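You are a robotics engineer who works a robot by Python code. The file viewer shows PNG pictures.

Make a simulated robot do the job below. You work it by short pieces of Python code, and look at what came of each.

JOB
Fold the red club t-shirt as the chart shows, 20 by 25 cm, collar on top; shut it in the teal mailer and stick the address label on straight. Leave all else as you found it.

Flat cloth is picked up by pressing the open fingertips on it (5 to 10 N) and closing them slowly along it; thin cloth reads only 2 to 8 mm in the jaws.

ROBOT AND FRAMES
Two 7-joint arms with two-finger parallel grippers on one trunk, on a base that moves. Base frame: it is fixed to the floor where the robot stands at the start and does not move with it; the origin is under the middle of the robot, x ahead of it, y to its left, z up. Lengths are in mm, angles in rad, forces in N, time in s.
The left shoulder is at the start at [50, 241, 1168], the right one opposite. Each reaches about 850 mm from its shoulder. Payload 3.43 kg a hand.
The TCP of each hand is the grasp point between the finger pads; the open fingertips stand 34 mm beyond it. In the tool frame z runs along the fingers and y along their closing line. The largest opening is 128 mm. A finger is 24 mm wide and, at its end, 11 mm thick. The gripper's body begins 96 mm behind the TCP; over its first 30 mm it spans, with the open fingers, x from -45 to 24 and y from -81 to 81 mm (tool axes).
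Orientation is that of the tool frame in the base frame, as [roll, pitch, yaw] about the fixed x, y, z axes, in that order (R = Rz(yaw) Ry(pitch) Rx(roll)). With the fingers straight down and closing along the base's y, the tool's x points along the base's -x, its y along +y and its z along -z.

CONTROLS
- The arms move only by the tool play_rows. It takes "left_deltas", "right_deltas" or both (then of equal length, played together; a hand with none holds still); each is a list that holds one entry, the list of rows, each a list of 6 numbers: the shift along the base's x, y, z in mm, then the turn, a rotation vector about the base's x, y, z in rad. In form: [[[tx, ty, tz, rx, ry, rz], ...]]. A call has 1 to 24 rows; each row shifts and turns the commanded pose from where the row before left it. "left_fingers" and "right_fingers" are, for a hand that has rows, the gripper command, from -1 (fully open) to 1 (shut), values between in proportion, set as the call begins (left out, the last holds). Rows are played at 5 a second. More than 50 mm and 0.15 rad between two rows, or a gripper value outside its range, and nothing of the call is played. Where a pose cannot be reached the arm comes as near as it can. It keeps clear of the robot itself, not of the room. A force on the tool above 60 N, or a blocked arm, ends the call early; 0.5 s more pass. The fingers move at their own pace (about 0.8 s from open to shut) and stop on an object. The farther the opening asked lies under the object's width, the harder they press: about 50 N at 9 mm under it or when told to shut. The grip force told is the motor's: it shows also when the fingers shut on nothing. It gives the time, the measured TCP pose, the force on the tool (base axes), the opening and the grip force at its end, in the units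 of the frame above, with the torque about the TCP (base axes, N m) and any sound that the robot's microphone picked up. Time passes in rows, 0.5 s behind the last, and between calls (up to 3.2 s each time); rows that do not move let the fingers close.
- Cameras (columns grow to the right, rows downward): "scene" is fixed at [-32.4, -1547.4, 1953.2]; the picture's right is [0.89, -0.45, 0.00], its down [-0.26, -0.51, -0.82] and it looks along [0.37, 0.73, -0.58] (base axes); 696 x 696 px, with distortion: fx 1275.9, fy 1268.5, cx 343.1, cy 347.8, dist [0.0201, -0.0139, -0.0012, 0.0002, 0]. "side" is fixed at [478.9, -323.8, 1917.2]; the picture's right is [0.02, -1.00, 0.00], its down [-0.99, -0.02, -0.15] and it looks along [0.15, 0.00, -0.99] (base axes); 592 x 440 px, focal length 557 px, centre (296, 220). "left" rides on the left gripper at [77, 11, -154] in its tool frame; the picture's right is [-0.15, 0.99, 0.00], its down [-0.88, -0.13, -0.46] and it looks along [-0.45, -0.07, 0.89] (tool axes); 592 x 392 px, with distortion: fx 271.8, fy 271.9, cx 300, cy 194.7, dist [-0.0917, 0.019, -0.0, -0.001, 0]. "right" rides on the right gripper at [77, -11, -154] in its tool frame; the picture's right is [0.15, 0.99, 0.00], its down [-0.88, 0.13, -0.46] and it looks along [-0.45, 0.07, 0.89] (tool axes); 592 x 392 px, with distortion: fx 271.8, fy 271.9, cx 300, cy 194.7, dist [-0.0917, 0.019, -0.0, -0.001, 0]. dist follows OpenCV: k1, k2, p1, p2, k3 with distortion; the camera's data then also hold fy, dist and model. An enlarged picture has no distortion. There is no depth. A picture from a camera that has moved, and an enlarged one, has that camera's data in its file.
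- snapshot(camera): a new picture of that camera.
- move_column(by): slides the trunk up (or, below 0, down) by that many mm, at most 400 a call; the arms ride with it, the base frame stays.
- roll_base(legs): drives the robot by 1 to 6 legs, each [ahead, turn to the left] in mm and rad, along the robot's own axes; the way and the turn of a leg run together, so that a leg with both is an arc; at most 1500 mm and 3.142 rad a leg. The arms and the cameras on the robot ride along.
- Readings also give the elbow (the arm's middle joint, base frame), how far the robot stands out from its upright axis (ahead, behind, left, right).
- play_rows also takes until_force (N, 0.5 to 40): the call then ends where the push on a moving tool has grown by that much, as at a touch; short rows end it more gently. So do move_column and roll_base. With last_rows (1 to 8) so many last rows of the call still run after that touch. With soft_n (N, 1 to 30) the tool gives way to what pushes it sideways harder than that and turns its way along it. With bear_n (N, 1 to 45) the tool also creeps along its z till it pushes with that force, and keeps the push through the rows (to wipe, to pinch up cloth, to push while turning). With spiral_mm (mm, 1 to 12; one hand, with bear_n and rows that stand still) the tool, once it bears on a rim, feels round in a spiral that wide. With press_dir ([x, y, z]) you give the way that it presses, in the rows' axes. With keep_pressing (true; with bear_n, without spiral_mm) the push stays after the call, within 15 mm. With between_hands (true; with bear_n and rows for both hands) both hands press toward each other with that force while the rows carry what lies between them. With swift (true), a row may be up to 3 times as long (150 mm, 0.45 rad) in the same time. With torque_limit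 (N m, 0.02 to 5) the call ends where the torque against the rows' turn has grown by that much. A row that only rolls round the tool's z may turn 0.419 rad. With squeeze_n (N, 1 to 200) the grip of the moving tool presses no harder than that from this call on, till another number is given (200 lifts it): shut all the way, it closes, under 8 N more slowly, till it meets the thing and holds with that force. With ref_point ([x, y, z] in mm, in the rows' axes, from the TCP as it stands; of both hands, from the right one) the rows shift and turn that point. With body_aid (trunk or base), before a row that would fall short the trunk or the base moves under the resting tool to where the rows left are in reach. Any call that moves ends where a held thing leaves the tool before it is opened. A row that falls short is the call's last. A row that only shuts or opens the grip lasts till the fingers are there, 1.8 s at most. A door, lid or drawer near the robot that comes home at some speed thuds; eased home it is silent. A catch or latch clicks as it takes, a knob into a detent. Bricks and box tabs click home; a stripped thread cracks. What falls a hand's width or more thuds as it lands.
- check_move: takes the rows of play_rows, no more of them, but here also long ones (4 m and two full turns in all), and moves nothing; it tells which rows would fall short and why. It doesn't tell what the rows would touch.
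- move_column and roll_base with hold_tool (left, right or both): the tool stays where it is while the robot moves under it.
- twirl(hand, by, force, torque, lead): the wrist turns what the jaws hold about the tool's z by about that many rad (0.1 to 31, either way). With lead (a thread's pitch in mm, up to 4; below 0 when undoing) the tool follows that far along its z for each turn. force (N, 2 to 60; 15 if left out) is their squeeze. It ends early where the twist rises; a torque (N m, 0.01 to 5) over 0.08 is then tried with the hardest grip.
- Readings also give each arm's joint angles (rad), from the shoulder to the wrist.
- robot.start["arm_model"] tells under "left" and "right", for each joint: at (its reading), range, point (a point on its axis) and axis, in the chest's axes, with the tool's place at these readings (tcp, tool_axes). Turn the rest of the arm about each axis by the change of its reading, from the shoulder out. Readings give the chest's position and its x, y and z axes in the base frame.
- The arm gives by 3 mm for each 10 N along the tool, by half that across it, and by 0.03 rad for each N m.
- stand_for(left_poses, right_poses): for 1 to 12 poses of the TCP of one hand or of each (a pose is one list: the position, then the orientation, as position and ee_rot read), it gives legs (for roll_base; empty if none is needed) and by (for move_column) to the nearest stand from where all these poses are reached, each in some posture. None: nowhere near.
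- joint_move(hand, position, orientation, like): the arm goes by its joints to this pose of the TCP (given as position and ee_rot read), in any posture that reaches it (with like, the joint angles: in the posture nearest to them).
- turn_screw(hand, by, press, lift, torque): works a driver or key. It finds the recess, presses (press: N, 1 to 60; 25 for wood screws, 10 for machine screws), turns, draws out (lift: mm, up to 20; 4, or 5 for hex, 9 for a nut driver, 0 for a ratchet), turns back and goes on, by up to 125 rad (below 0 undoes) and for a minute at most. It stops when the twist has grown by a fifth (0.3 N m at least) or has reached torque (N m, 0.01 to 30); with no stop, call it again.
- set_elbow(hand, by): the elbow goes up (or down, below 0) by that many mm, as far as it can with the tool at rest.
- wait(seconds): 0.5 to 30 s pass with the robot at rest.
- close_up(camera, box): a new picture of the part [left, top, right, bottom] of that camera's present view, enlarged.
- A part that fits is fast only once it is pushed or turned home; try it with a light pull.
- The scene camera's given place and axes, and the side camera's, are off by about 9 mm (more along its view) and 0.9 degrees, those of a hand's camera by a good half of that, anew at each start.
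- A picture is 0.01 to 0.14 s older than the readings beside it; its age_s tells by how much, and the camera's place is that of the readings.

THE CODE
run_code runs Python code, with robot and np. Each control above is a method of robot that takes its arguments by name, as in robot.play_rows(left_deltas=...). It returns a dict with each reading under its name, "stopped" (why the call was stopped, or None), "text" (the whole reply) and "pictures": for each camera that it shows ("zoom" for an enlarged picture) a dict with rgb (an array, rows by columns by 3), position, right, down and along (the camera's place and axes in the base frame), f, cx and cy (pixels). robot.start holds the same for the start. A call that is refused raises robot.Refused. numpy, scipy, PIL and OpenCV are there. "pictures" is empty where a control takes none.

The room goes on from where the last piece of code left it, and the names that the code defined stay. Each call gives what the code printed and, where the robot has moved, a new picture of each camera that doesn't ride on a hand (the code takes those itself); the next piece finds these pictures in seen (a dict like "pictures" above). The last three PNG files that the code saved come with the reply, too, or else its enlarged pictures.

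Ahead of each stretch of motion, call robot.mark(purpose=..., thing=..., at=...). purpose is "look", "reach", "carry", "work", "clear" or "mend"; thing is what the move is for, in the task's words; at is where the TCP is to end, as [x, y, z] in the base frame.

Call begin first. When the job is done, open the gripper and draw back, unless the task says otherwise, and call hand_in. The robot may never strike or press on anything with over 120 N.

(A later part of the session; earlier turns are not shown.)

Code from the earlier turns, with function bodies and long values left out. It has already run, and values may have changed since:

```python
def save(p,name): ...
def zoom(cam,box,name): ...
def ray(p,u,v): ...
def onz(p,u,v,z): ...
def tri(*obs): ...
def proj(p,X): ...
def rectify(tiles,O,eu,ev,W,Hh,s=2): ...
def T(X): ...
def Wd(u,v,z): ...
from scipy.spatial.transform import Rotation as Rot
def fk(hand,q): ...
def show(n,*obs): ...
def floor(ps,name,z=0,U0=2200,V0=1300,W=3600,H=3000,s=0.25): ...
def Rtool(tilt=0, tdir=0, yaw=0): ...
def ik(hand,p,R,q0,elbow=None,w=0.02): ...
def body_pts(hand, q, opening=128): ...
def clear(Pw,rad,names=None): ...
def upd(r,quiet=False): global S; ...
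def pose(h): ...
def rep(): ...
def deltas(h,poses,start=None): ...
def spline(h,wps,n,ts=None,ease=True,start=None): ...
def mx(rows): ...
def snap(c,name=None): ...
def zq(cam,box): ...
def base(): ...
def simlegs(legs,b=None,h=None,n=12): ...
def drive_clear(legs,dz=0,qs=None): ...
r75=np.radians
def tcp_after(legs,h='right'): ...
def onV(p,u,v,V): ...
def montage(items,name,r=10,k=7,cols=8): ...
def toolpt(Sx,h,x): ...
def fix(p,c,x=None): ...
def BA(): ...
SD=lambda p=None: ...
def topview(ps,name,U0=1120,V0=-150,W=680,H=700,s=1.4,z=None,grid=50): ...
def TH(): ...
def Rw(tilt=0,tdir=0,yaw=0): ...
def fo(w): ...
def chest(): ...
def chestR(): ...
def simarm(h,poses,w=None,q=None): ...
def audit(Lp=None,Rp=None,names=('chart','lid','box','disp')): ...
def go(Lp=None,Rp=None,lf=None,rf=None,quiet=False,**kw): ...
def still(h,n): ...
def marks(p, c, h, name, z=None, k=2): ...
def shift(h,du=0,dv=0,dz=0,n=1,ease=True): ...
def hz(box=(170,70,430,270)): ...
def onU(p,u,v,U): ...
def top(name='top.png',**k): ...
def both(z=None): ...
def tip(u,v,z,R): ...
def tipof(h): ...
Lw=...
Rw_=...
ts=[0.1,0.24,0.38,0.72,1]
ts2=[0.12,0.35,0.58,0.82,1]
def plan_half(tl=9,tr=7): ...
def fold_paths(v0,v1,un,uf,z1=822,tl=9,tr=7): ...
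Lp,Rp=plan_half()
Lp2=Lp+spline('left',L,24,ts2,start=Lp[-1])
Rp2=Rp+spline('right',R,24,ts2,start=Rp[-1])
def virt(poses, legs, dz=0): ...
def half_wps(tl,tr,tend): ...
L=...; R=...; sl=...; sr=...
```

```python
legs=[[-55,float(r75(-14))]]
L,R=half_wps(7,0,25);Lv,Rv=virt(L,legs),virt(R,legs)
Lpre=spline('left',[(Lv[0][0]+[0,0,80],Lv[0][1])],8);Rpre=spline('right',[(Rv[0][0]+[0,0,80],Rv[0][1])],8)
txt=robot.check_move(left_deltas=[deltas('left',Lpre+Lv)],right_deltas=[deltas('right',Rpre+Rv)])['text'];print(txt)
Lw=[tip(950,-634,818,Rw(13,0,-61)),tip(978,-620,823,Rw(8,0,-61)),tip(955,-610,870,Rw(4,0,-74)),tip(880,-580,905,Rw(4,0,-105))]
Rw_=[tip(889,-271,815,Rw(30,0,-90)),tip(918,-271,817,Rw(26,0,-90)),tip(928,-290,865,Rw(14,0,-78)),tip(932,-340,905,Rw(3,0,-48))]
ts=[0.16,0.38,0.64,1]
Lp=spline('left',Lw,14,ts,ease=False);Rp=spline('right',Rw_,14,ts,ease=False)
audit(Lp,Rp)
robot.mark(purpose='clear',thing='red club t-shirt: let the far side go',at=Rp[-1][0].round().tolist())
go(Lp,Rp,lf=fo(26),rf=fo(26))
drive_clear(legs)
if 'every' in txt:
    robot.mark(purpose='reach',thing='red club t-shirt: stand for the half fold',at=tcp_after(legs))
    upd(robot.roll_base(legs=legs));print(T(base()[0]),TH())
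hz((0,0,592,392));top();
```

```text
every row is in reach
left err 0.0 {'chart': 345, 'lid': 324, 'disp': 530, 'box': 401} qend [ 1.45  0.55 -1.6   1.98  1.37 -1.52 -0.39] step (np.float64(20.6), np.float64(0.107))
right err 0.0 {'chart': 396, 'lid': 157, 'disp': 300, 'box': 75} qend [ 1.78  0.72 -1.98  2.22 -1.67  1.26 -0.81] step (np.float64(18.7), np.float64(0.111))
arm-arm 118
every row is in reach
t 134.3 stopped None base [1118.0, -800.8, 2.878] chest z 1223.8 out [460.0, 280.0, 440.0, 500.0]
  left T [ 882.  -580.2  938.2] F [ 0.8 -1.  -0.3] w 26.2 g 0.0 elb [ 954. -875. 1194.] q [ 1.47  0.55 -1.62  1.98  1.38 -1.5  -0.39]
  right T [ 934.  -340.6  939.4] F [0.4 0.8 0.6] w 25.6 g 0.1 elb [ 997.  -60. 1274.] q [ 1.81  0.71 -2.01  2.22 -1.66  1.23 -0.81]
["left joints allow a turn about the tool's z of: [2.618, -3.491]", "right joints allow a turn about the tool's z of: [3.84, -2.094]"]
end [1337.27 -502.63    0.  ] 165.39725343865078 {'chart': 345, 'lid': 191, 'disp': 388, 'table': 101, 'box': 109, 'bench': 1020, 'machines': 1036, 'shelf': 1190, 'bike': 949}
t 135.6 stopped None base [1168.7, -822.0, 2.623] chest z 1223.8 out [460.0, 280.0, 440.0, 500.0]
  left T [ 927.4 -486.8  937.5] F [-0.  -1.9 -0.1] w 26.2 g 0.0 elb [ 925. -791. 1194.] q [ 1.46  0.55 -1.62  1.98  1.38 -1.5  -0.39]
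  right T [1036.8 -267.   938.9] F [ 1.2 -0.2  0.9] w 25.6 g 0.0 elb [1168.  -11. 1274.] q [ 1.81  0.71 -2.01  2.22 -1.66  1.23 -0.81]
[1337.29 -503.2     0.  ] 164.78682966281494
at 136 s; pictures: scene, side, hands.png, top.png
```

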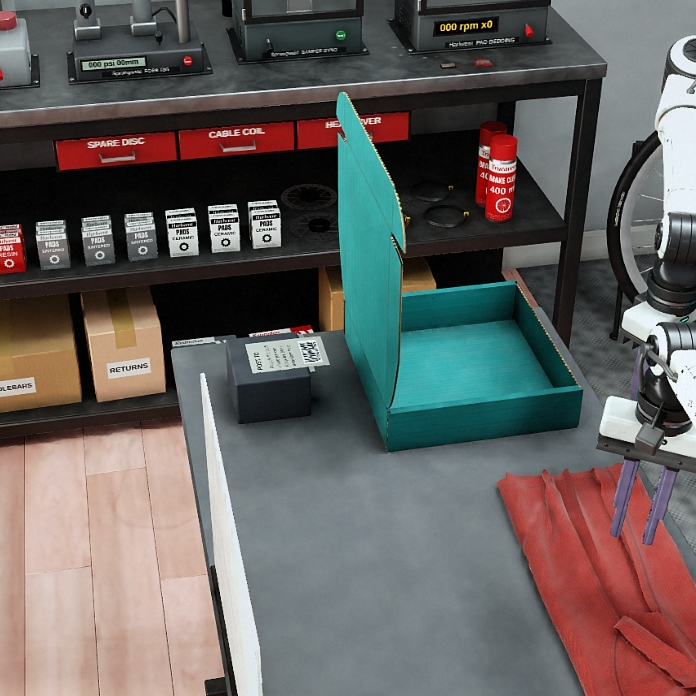

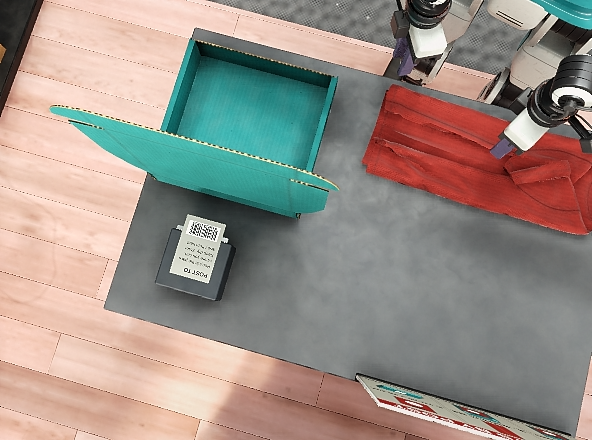

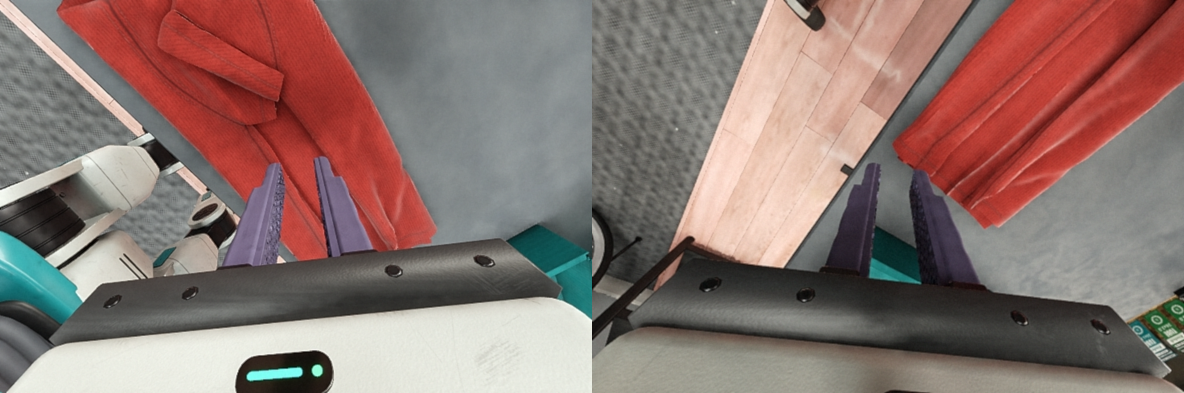

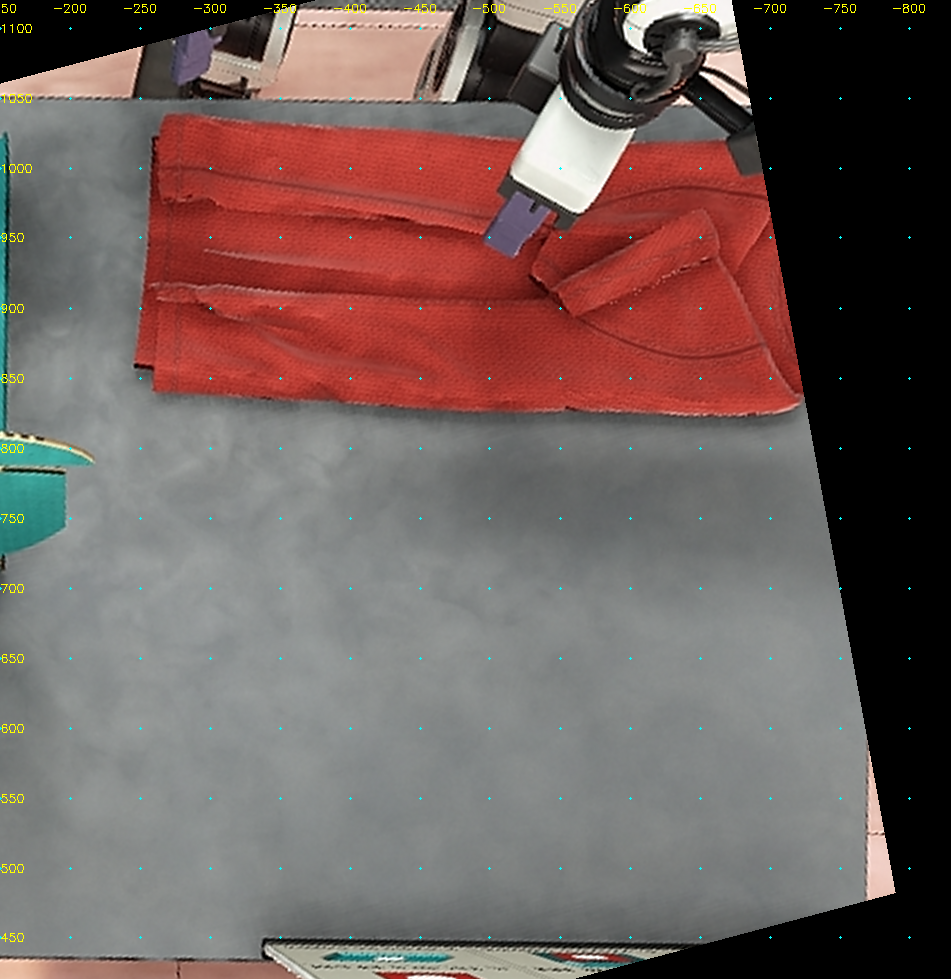

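```python
Lw=[tip(875,-370,880,Rw(5,0,-158)),tip(857,-295,836,Rw(6,0,-182))]
Rw_=[tip(1026,-288,872,Rw(0,0,-22)),tip(1019,-301,836,Rw(0,0,-3))]
Lp=spline('left',Lw,13,[0.62,1]);Rp=spline('right',Rw_,13,[0.62,1])
audit(Lp,Rp)
robot.mark(purpose='reach',thing='red club t-shirt: hem corners of the strip',at=Rp[-1][0].round().tolist())
go(Lp,Rp,lf=fo(40),rf=fo(40))
both(z=808);
```

```text
left err 0.0 {'chart': 308, 'lid': 76, 'disp': 277, 'box': 103} qend [ 1.39 -0.14 -1.71  0.97  1.38 -1.35 -1.76] step (np.float64(20.8), np.float64(0.108))
right err 0.0 {'chart': 494, 'lid': 241, 'disp': 380, 'box': 102} qend [ 1.66  0.51 -2.08  2.03 -1.71  1.12 -1.82] step (np.float64(8.5), np.float64(0.113))
arm-arm 26
every row is in reach
t 138.7 stopped None base [1169.0, -822.0, 2.623] chest z 1223.3 out [600.0, 280.0, 300.0, 450.0]
  left T [ 861.  -294.8  870.1] F [ 0.6 -1.1  0.4] w 40.2 g 0.0 elb [ 957. -580. 1162.] q [ 1.38 -0.15 -1.69  0.96  1.36 -1.37 -1.77]
  right T [1020.1 -300.7  869.9] F [-0.9  0.6  0. ] w 39.6 g 0.0 elb [1121.  -49. 1237.] q [ 1.66  0.52 -2.07  2.03 -1.71  1.12 -1.82]
["left joints allow a turn about the tool's z of: [1.222, -4.887]", "right joints allow a turn about the tool's z of: [4.887, -1.222]"]
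at 139 s; pictures: scene, side, left.png, right.png
```

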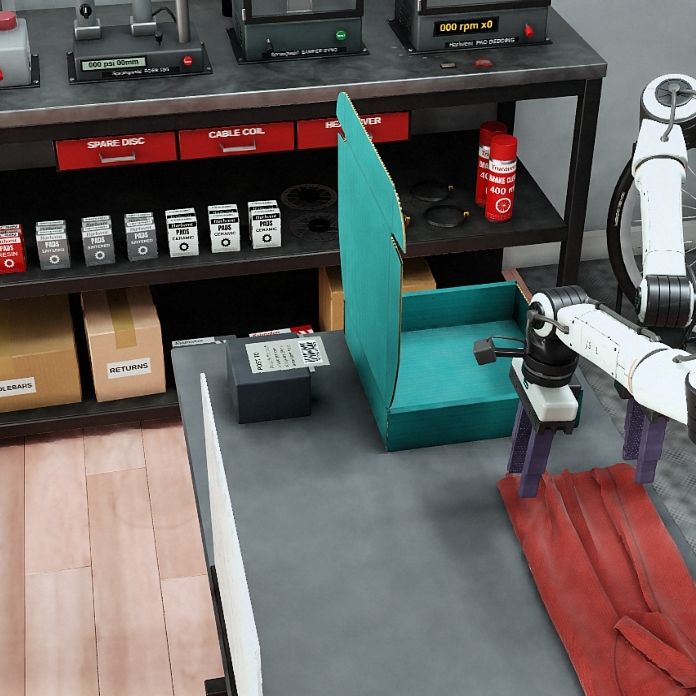

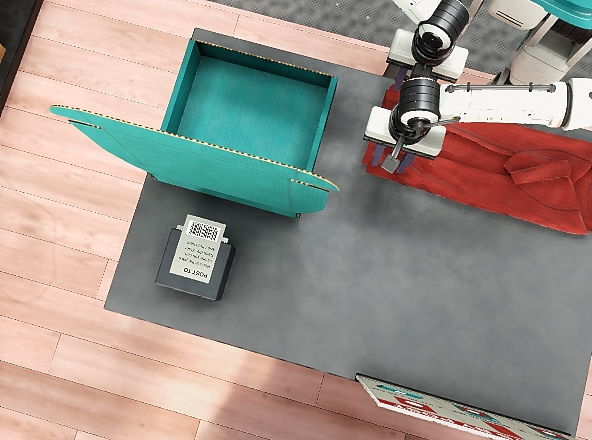

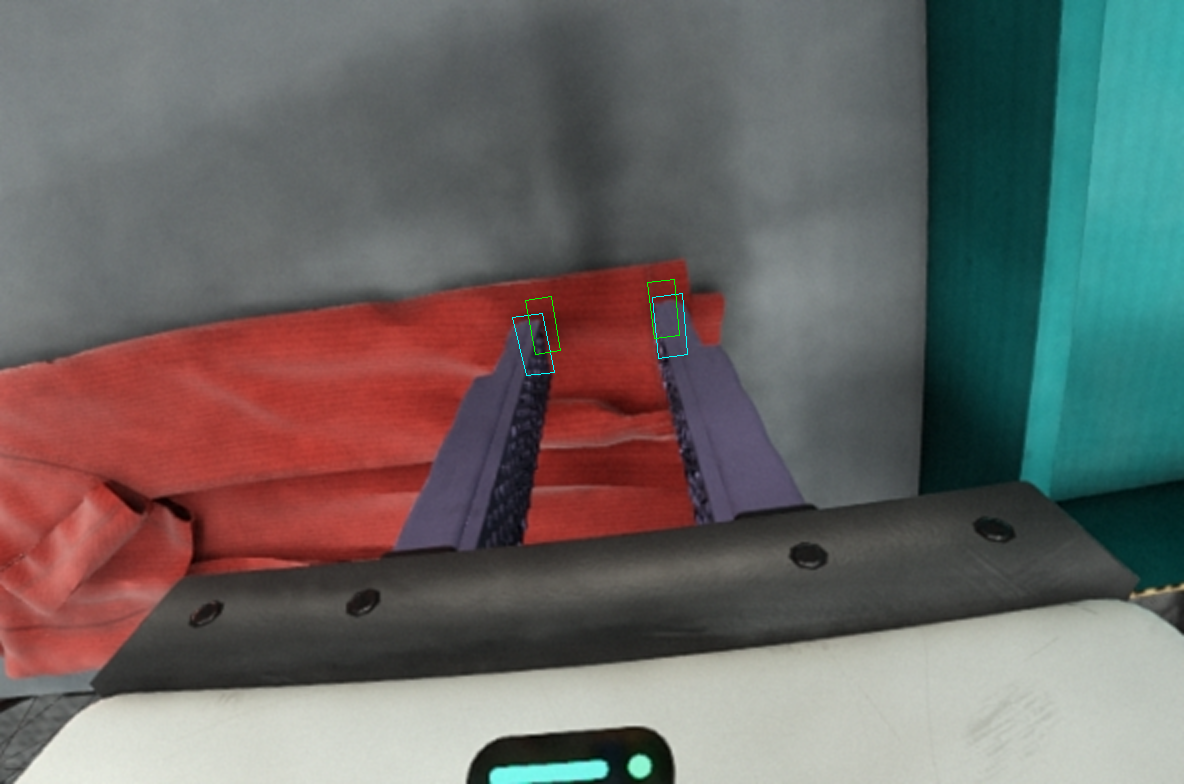

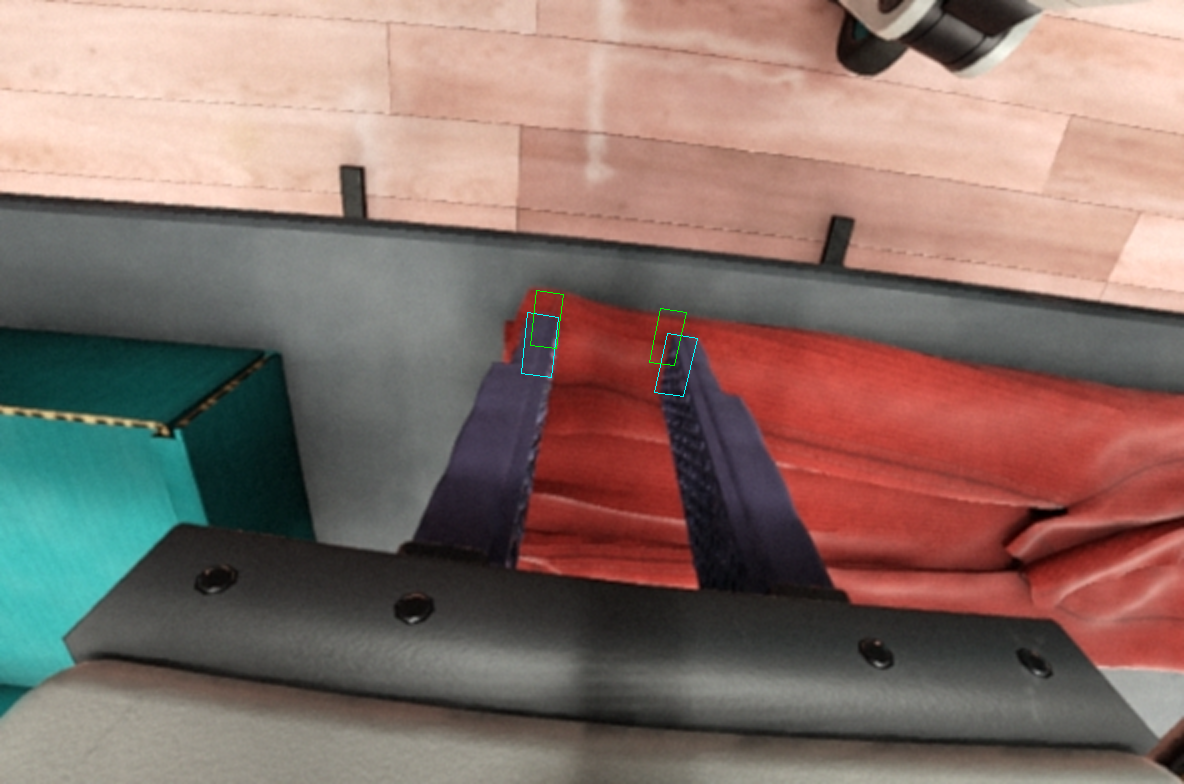

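```python
robot.mark(purpose='reach',thing='red club t-shirt: pinch the hem corners',at=Wd(1014,-301,838).round().tolist())
go(shift('left',0,0,-23,4),shift('right',-6,0,-23,4),quiet=True)
go(still('left',6),still('right',6),bear_n=8,keep_pressing=True)
go(still('left',6),still('right',6),lf=1,rf=1,bear_n=8,squeeze_n=25)
hz((0,0,592,392));top();print(tipof('left'),tipof('right'))
```

```text
t 141.3 stopped None base [1169.0, -822.0, 2.623] chest z 1223.8 out [600.0, 280.0, 300.0, 440.0]
  left T [ 859.8 -294.4  839.2] F [ 1.  -0.9  6.4] w 40.0 g 0.1 elb [ 964. -574. 1149.] q [ 1.33 -0.18 -1.74  0.89  1.36 -1.31 -1.8 ]
  right T [1014.  -301.3  839.5] F [0.2 0.3 2.7] w 39.6 g 0.0 elb [1114.  -56. 1218.] q [ 1.59  0.49 -2.1   1.96 -1.77  1.08 -1.83]
["left joints allow a turn about the tool's z of: [1.222, -4.887]", "right joints allow a turn about the tool's z of: [5.411, -1.222]"]
t 144.5 stopped None base [1169.0, -822.0, 2.623] chest z 1223.7 out [600.0, 280.0, 300.0, 440.0]
  left T [ 860.1 -294.2  839.1] F [0.4 1.3 8. ] w 3.1 g 26.8 elb [ 964. -575. 1148.] q [ 1.33 -0.17 -1.74  0.9   1.35 -1.3  -1.79]
  right T [1013.6 -301.4  838.2] F [0.6 0.7 8.1] w 5.2 g 25.4 elb [1114.  -57. 1217.] q [ 1.58  0.49 -2.1   1.96 -1.78  1.08 -1.82]
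["left joints allow a turn about the tool's z of: [1.222, -4.887]", "right joints allow a turn about the tool's z of: [5.411, -1.222]"]
[ 856.33 -294.2   805.31] [1013.45 -301.4   804.2 ]
at 145 s; pictures: scene, side, hands.png, top.png
```

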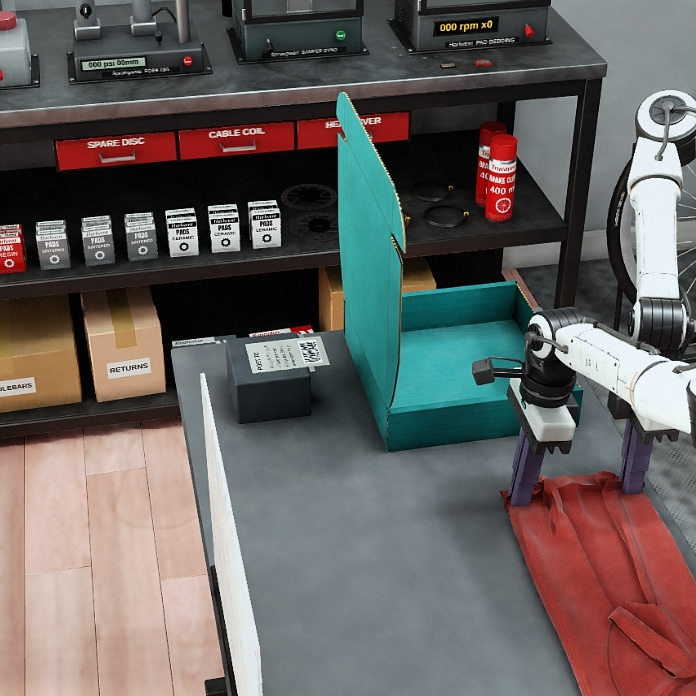

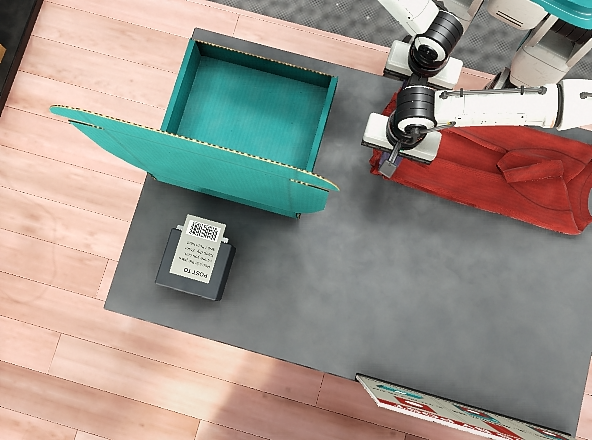

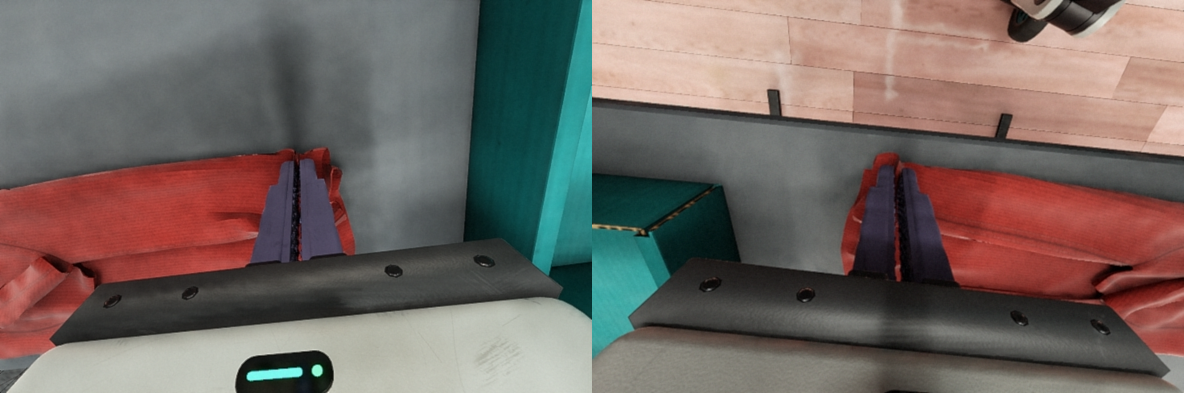

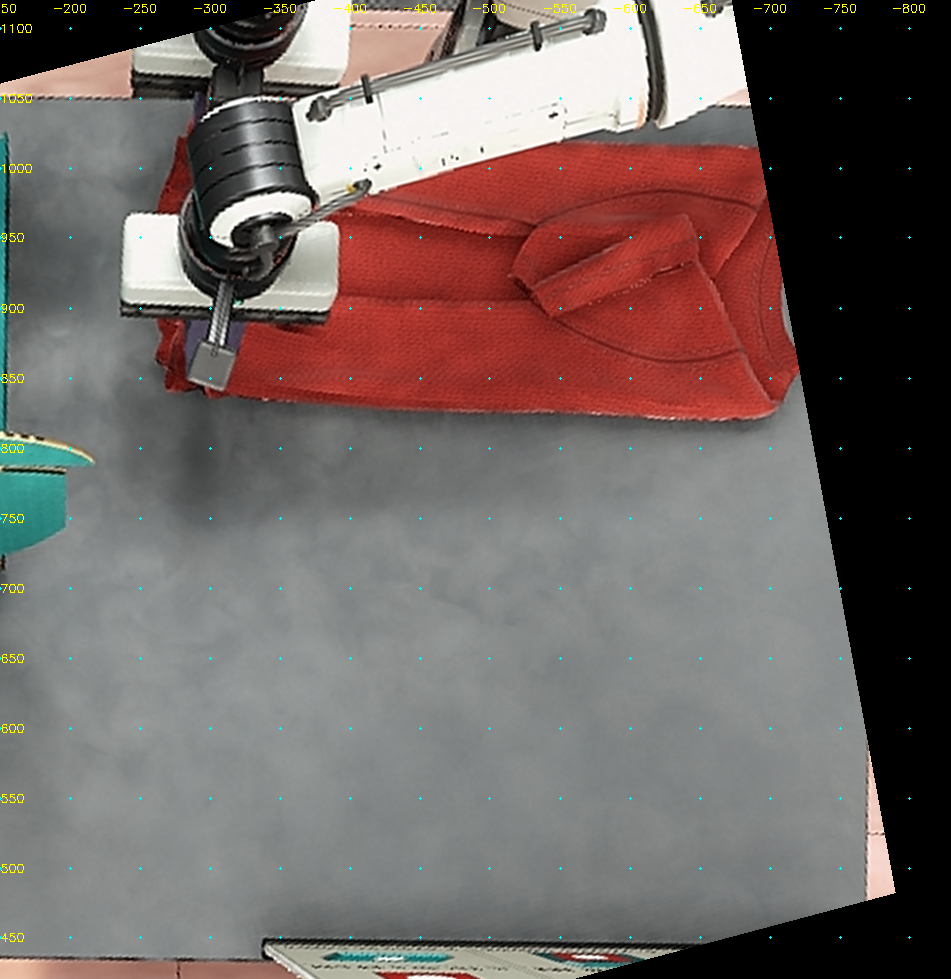

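```python
Lw=[tip(855,-310,850,Rw(6,0,-182)),tip(848,-395,915,Rw(6,0,-181)),tip(843,-470,935,Rw(4,0,-180))]
Rw_=[tip(1013,-315,850,Rw(0,0,-3)),tip(1008,-397,915,Rw(7,70,-1)),tip(1004,-470,935,Rw(14,90,0))]
ts=[0.25,0.68,1]
Lp=spline('left',Lw,12,ts);Rp=spline('right',Rw_,12,ts)
audit(Lp,Rp)
robot.mark(purpose='work',thing='red club t-shirt: fold it in half, hem to collar',at=Wd(1002,-655,856).round().tolist())
go(Lp,Rp)
hz((0,0,592,392));zoom('scene',[476,440,696,660],'z1.png');top();
```

```text
left err 0.0 {'chart': 285, 'lid': 76, 'disp': 271, 'box': 88} qend [ 1.57  0.47 -1.62  1.65  1.49 -1.51 -1.7 ] step (np.float64(29.0), np.float64(0.011))
right err 0.0 {'chart': 494, 'lid': 247, 'disp': 371, 'box': 93} qend [ 1.7   0.25 -1.78  1.93 -1.47  1.12 -1.76] step (np.float64(27.3), np.float64(0.04))
arm-arm 19
every row is in reach
t 147.4 stopped None base [1168.9, -822.0, 2.623] chest z 1223.8 out [570.0, 280.0, 420.0, 360.0]
  left T [ 844.9 -470.4  965.8] F [ 0.6  0.2 -0.2] w 3.1 g 26.6 elb [ 920. -764. 1217.] q [ 1.55  0.47 -1.61  1.64  1.49 -1.51 -1.72]
  right T [1004.8 -461.7  965. ] F [ 0.2  0.6 -0.5] w 5.1 g 24.6 elb [1076. -118. 1254.] q [ 1.68  0.26 -1.78  1.94 -1.48  1.12 -1.76]
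["left joints allow a turn about the tool's z of: [1.222, -4.712]", "right joints allow a turn about the tool's z of: [5.585, -1.222]"]
z1.png (696, 696, 3) {'position': array([  -32.4, -1547.4,  1953.2]), 'right': array([ 0.89, -0.45,  0.  ]), 'down': array([-0.26, -0.51, -0.82]), 'along': array([ 0.37,  0.73, -0.58]), 'f': 4015.3, 'cx': -415.5, 'cy': -291.9, 'age_s': 0.027}
at 148 s; pictures: scene, side, hands.png, z1.png, top.png
```

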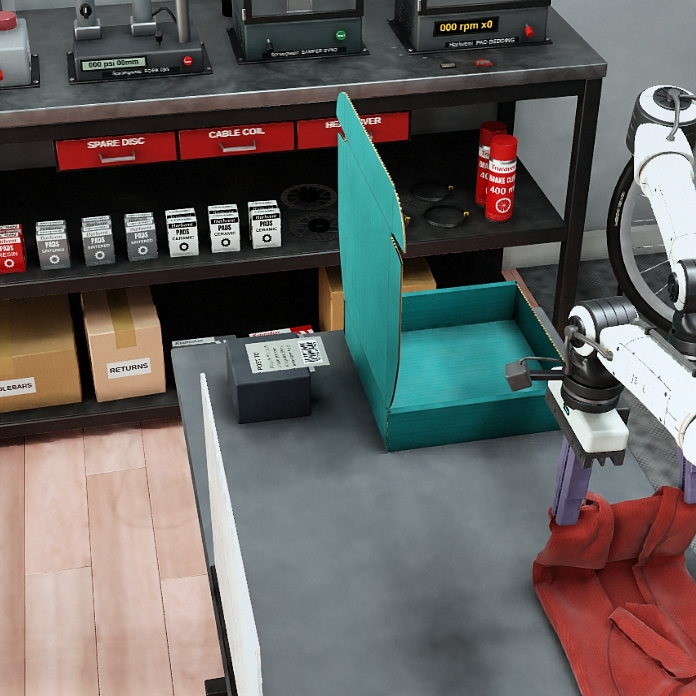

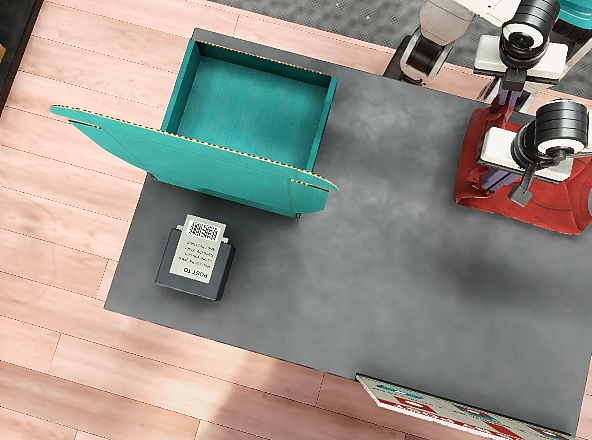

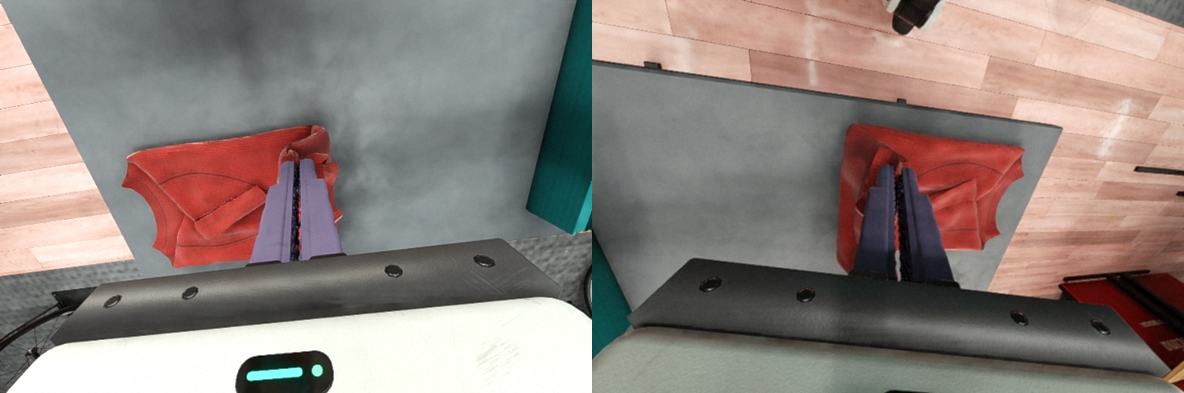

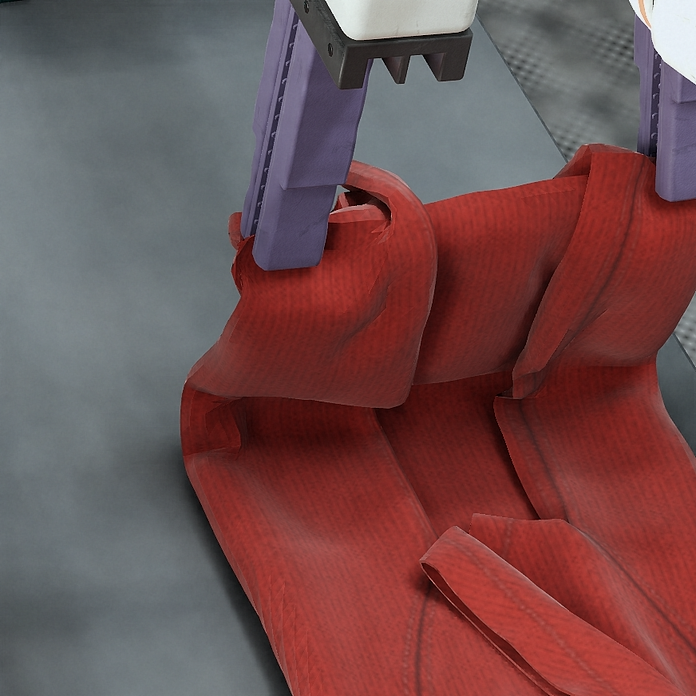

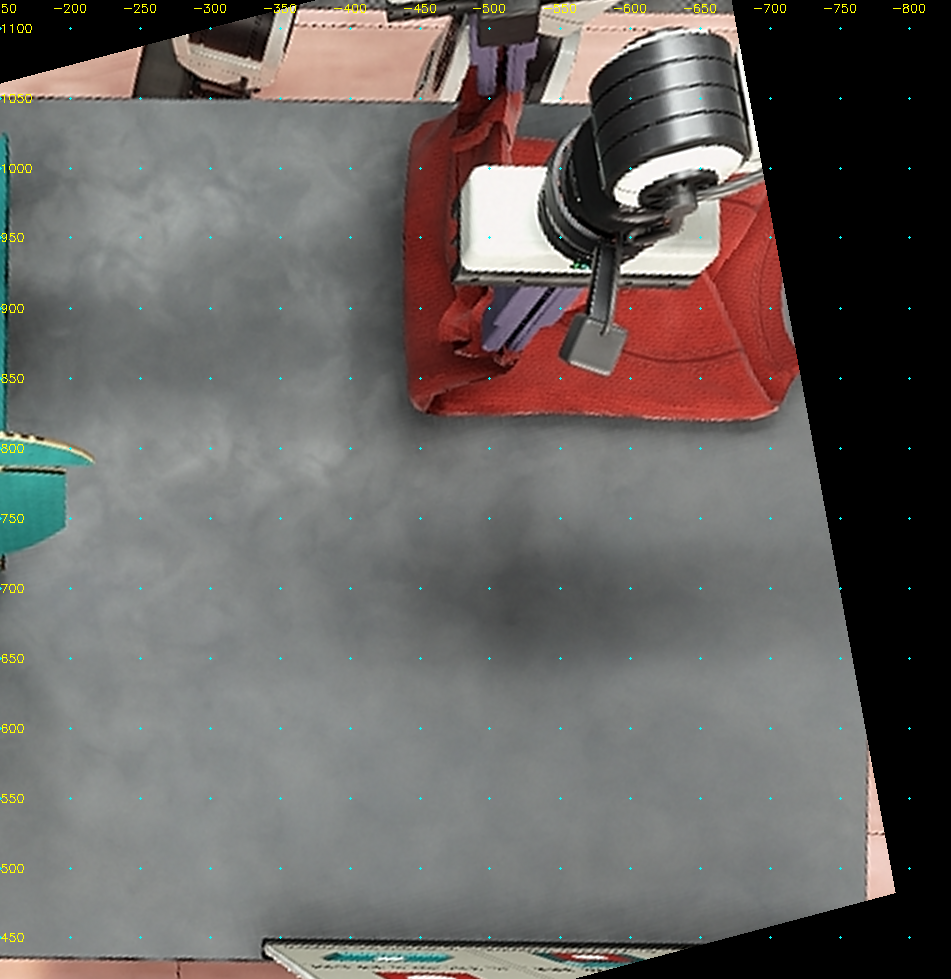

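```python
a,b=hz((0,0,592,392))
for p,c,pts in ((a,'left',[(122,185),(152,246),(127,157),(174,267)]),(b,'right',[(431,175),(408,233),(431,148),(389,249)])):
    print([T(onz(fix(p,c),u,v,805)).round().tolist() for u,v in pts])
Lw=[tip(841,-545,912,Rw(3,0,-180)),tip(839,-615,865,Rw(1,0,-180)),tip(838,-645,826,Rw(0,0,-180))]
Rw_=[tip(1002,-545,912,Rw(18,90,0)),tip(1001,-614,865,Rw(22,90,0)),tip(1000,-642,828,Rw(24,90,0))]
ts=[0.38,0.76,1]
Lp=spline('left',Lw,11,ts);Rp=spline('right',Rw_,11,ts)
audit(Lp,Rp)
go(Lp,Rp)
hz((0,0,592,392));zoom('scene',[476,476,696,696],'z1.png');top();
```

```text
[[864.0, -732.0, 805.0], [970.0, -732.0, 805.0], [826.0, -707.0, 805.0], [1016.0, -713.0, 805.0]]
[[965.0, -730.0, 805.0], [847.0, -734.0, 805.0], [1009.0, -708.0, 805.0], [810.0, -706.0, 805.0]]
left err 0.0 {'chart': 266, 'lid': 218, 'disp': 438, 'box': 305} qend [ 1.37  0.93 -1.72  1.78  1.38 -1.3  -2.01] step (np.float64(26.5), np.float64(0.011))
right err 0.0 {'chart': 489, 'lid': 266, 'disp': 463, 'box': 250} qend [ 1.39 -0.18 -1.89  1.51 -1.69  0.86 -1.68] step (np.float64(26.0), np.float64(0.021))
arm-arm 52
every row is in reach
t 150.1 stopped None base [1169.0, -822.0, 2.623] chest z 1229.2 out [540.0, 280.0, 540.0, 300.0]
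  left T [ 838.5 -645.1  859. ] F [ 0.7  0.3 -0.1] w 3.1 g 26.8 elb [ 976. -898. 1183.] q [ 1.35  0.93 -1.72  1.78  1.36 -1.28 -2.  ]
  right T [ 999.4 -627.4  859.9] F [-0.5  0.2  1.9] w 5.0 g 23.9 elb [1049. -249. 1166.] q [ 1.38 -0.18 -1.89  1.5  -1.7   0.86 -1.68]
["left joints allow a turn about the tool's z of: [0.873, -5.061]", "right joints allow a turn about the tool's z of: [5.061, -1.222]"]
z1.png (696, 696, 3) {'position': array([  -32.4, -1547.4,  1953.2]), 'right': array([ 0.89, -0.45,  0.  ]), 'down': array([-0.26, -0.51, -0.82]), 'along': array([ 0.37,  0.73, -0.58]), 'f': 4016.8, 'cx': -415.8, 'cy': -406.0, 'age_s': 0.031}
at 151 s; pictures: scene, side, hands.png, z1.png, top.png
```

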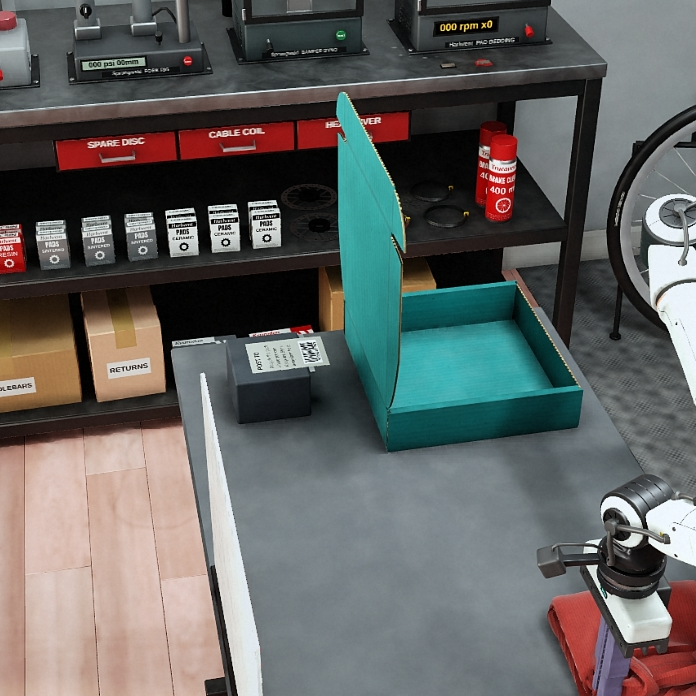

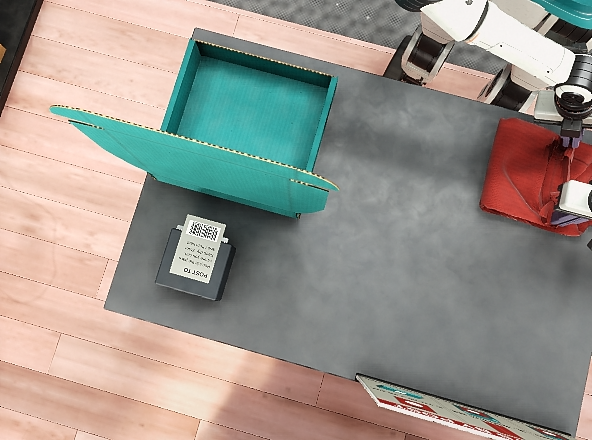

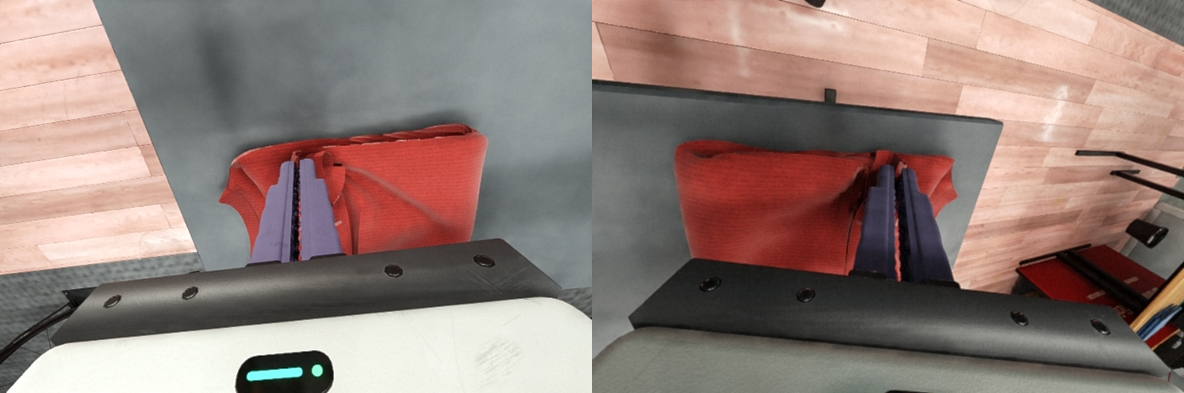

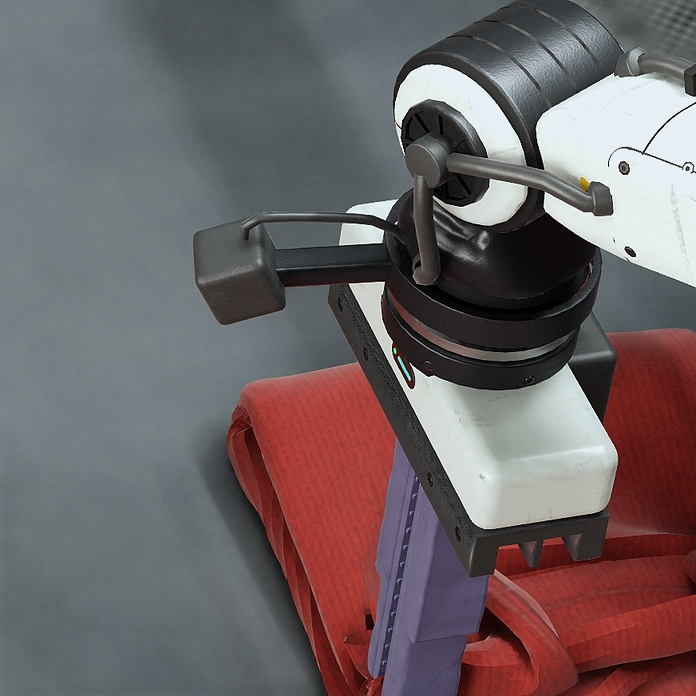

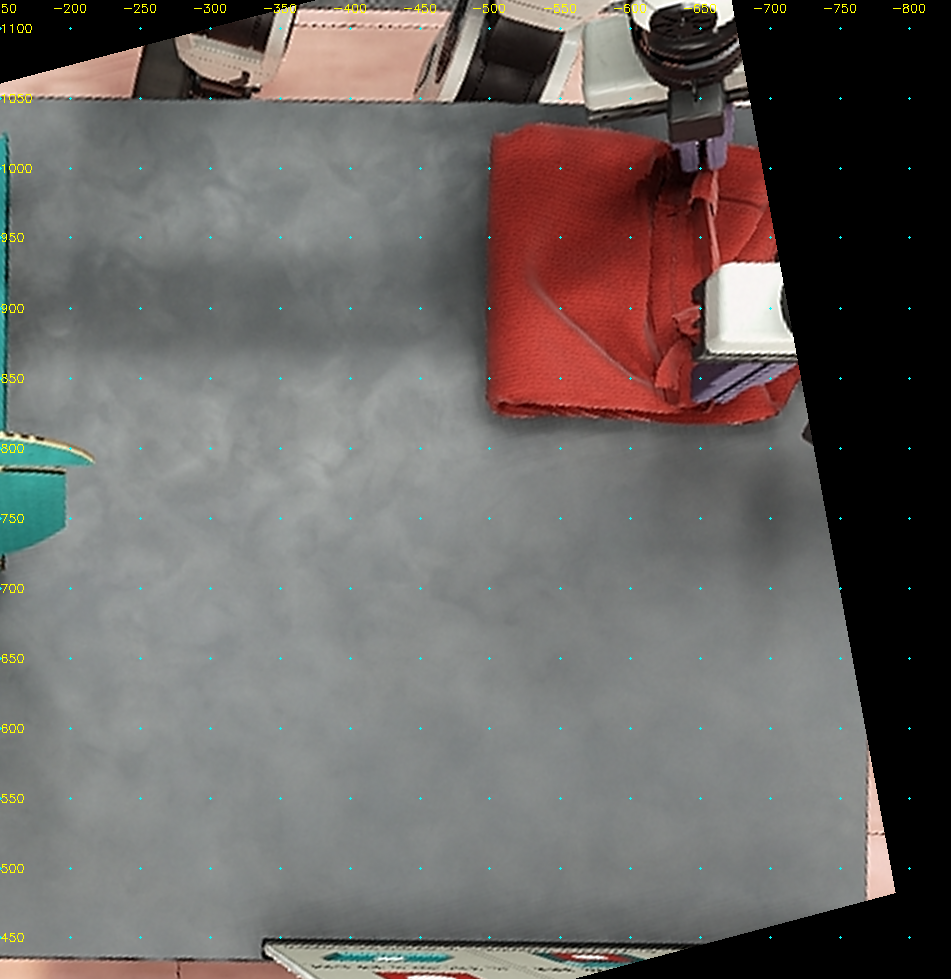

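```python
a,b=hz((0,0,592,392))
for p,c,pts in ((a,'left',[(218,198,805),(231,165,805),(487,137,815),(478,232,815),(470,124,812)]),(b,'right',[(365,197,805),(360,158,805),(84,152,815),(96,255,815)])):
    print([T(onz(fix(p,c),u,v,z)).round().tolist() for u,v,z in pts])
topview([fix(a,'left')],'top.png',U0=1070,V0=-440,W=340,H=300,s=2.6,z=810);topview([fix(b,'right')],'top2.png',U0=1070,V0=-440,W=340,H=300,s=2.6,z=810);
```

```text
[[862.0, -729.0, 805.0], [831.0, -707.0, 805.0], [836.0, -489.0, 815.0], [933.0, -480.0, 815.0], [824.0, -502.0, 812.0]]
[[963.0, -736.0, 805.0], [1009.0, -715.0, 805.0], [1019.0, -501.0, 815.0], [941.0, -491.0, 815.0]]
at 151 s; pictures: hands.png, top.png, top2.png
```

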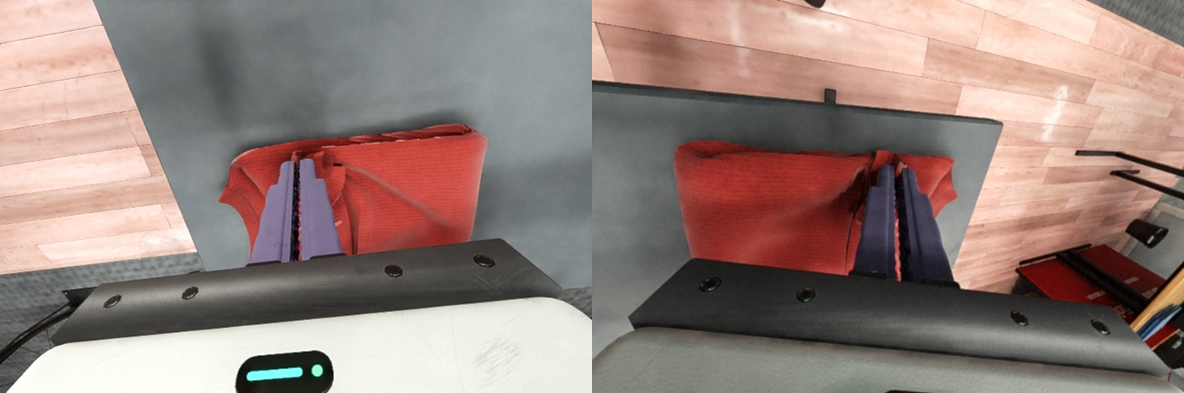

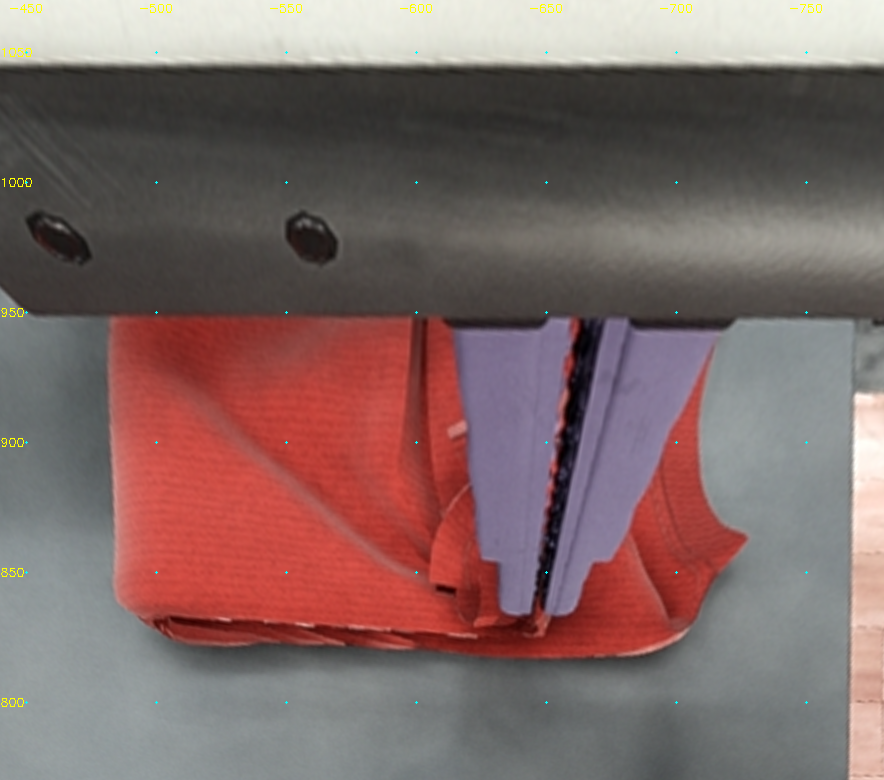

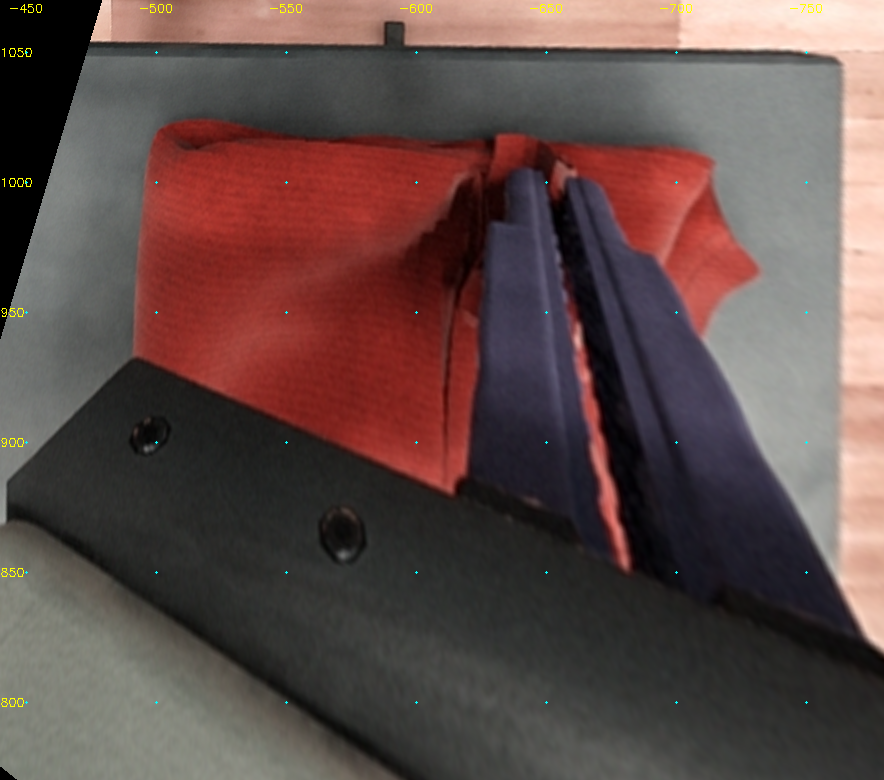

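```python
Lw=[tip(839,-628,848,Rw(0,0,-180)),tip(840,-612,842,Rw(0,0,-180)),tip(840,-614,824,Rw(0,0,-180))]
Rw_=[tip(1001,-622,850,Rw(20,90,0)),tip(1001,-605,843,Rw(16,90,0)),tip(1001,-607,825,Rw(14,90,0))]
ts=[0.42,0.72,1]
Lp=spline('left',Lw,8,ts);Rp=spline('right',Rw_,8,ts)
audit(Lp,Rp)
robot.mark(purpose='work',thing='red club t-shirt: set the half fold to 25 cm',at=Rp[-1][0].round().tolist())
go(Lp,Rp)
a,b=hz((0,0,592,392))
topview([fix(a,'left')],'top2.png',U0=1070,V0=-440,W=340,H=300,s=2.6,z=812);top(U0=1070,V0=-440,W=340,H=300,s=2.6,z=812);
```

```text
left err 0.0 {'chart': 267, 'lid': 330, 'disp': 517, 'box': 379} qend [ 1.35  0.84 -1.71  1.74  1.37 -1.3  -1.95] step (np.float64(10.5), np.float64(0.004))
right err 0.0 {'chart': 489, 'lid': 266, 'disp': 466, 'box': 257} qend [ 1.44 -0.22 -1.92  1.49 -1.65  1.   -1.65] step (np.float64(9.8), np.float64(0.037))
arm-arm 61
every row is in reach
t 152.8 stopped None base [1169.0, -822.0, 2.623] chest z 1229.2 out [550.0, 280.0, 520.0, 300.0]
  left T [ 839.8 -613.5  858.7] F [ 0.3 -0.1  1.1] w 3.1 g 26.8 elb [ 963. -875. 1176.] q [ 1.34  0.84 -1.69  1.73  1.37 -1.31 -1.96]
  right T [1001.1 -599.   857.9] F [-0.5 -0.6  1.5] w 5.0 g 24.1 elb [1046. -261. 1184.] q [ 1.44 -0.22 -1.92  1.49 -1.65  1.   -1.66]
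["left joints allow a turn about the tool's z of: [1.047, -5.061]", "right joints allow a turn about the tool's z of: [4.712, -1.222]"]
at 153 s; pictures: scene, side, hands.png, top2.png, top.png
```

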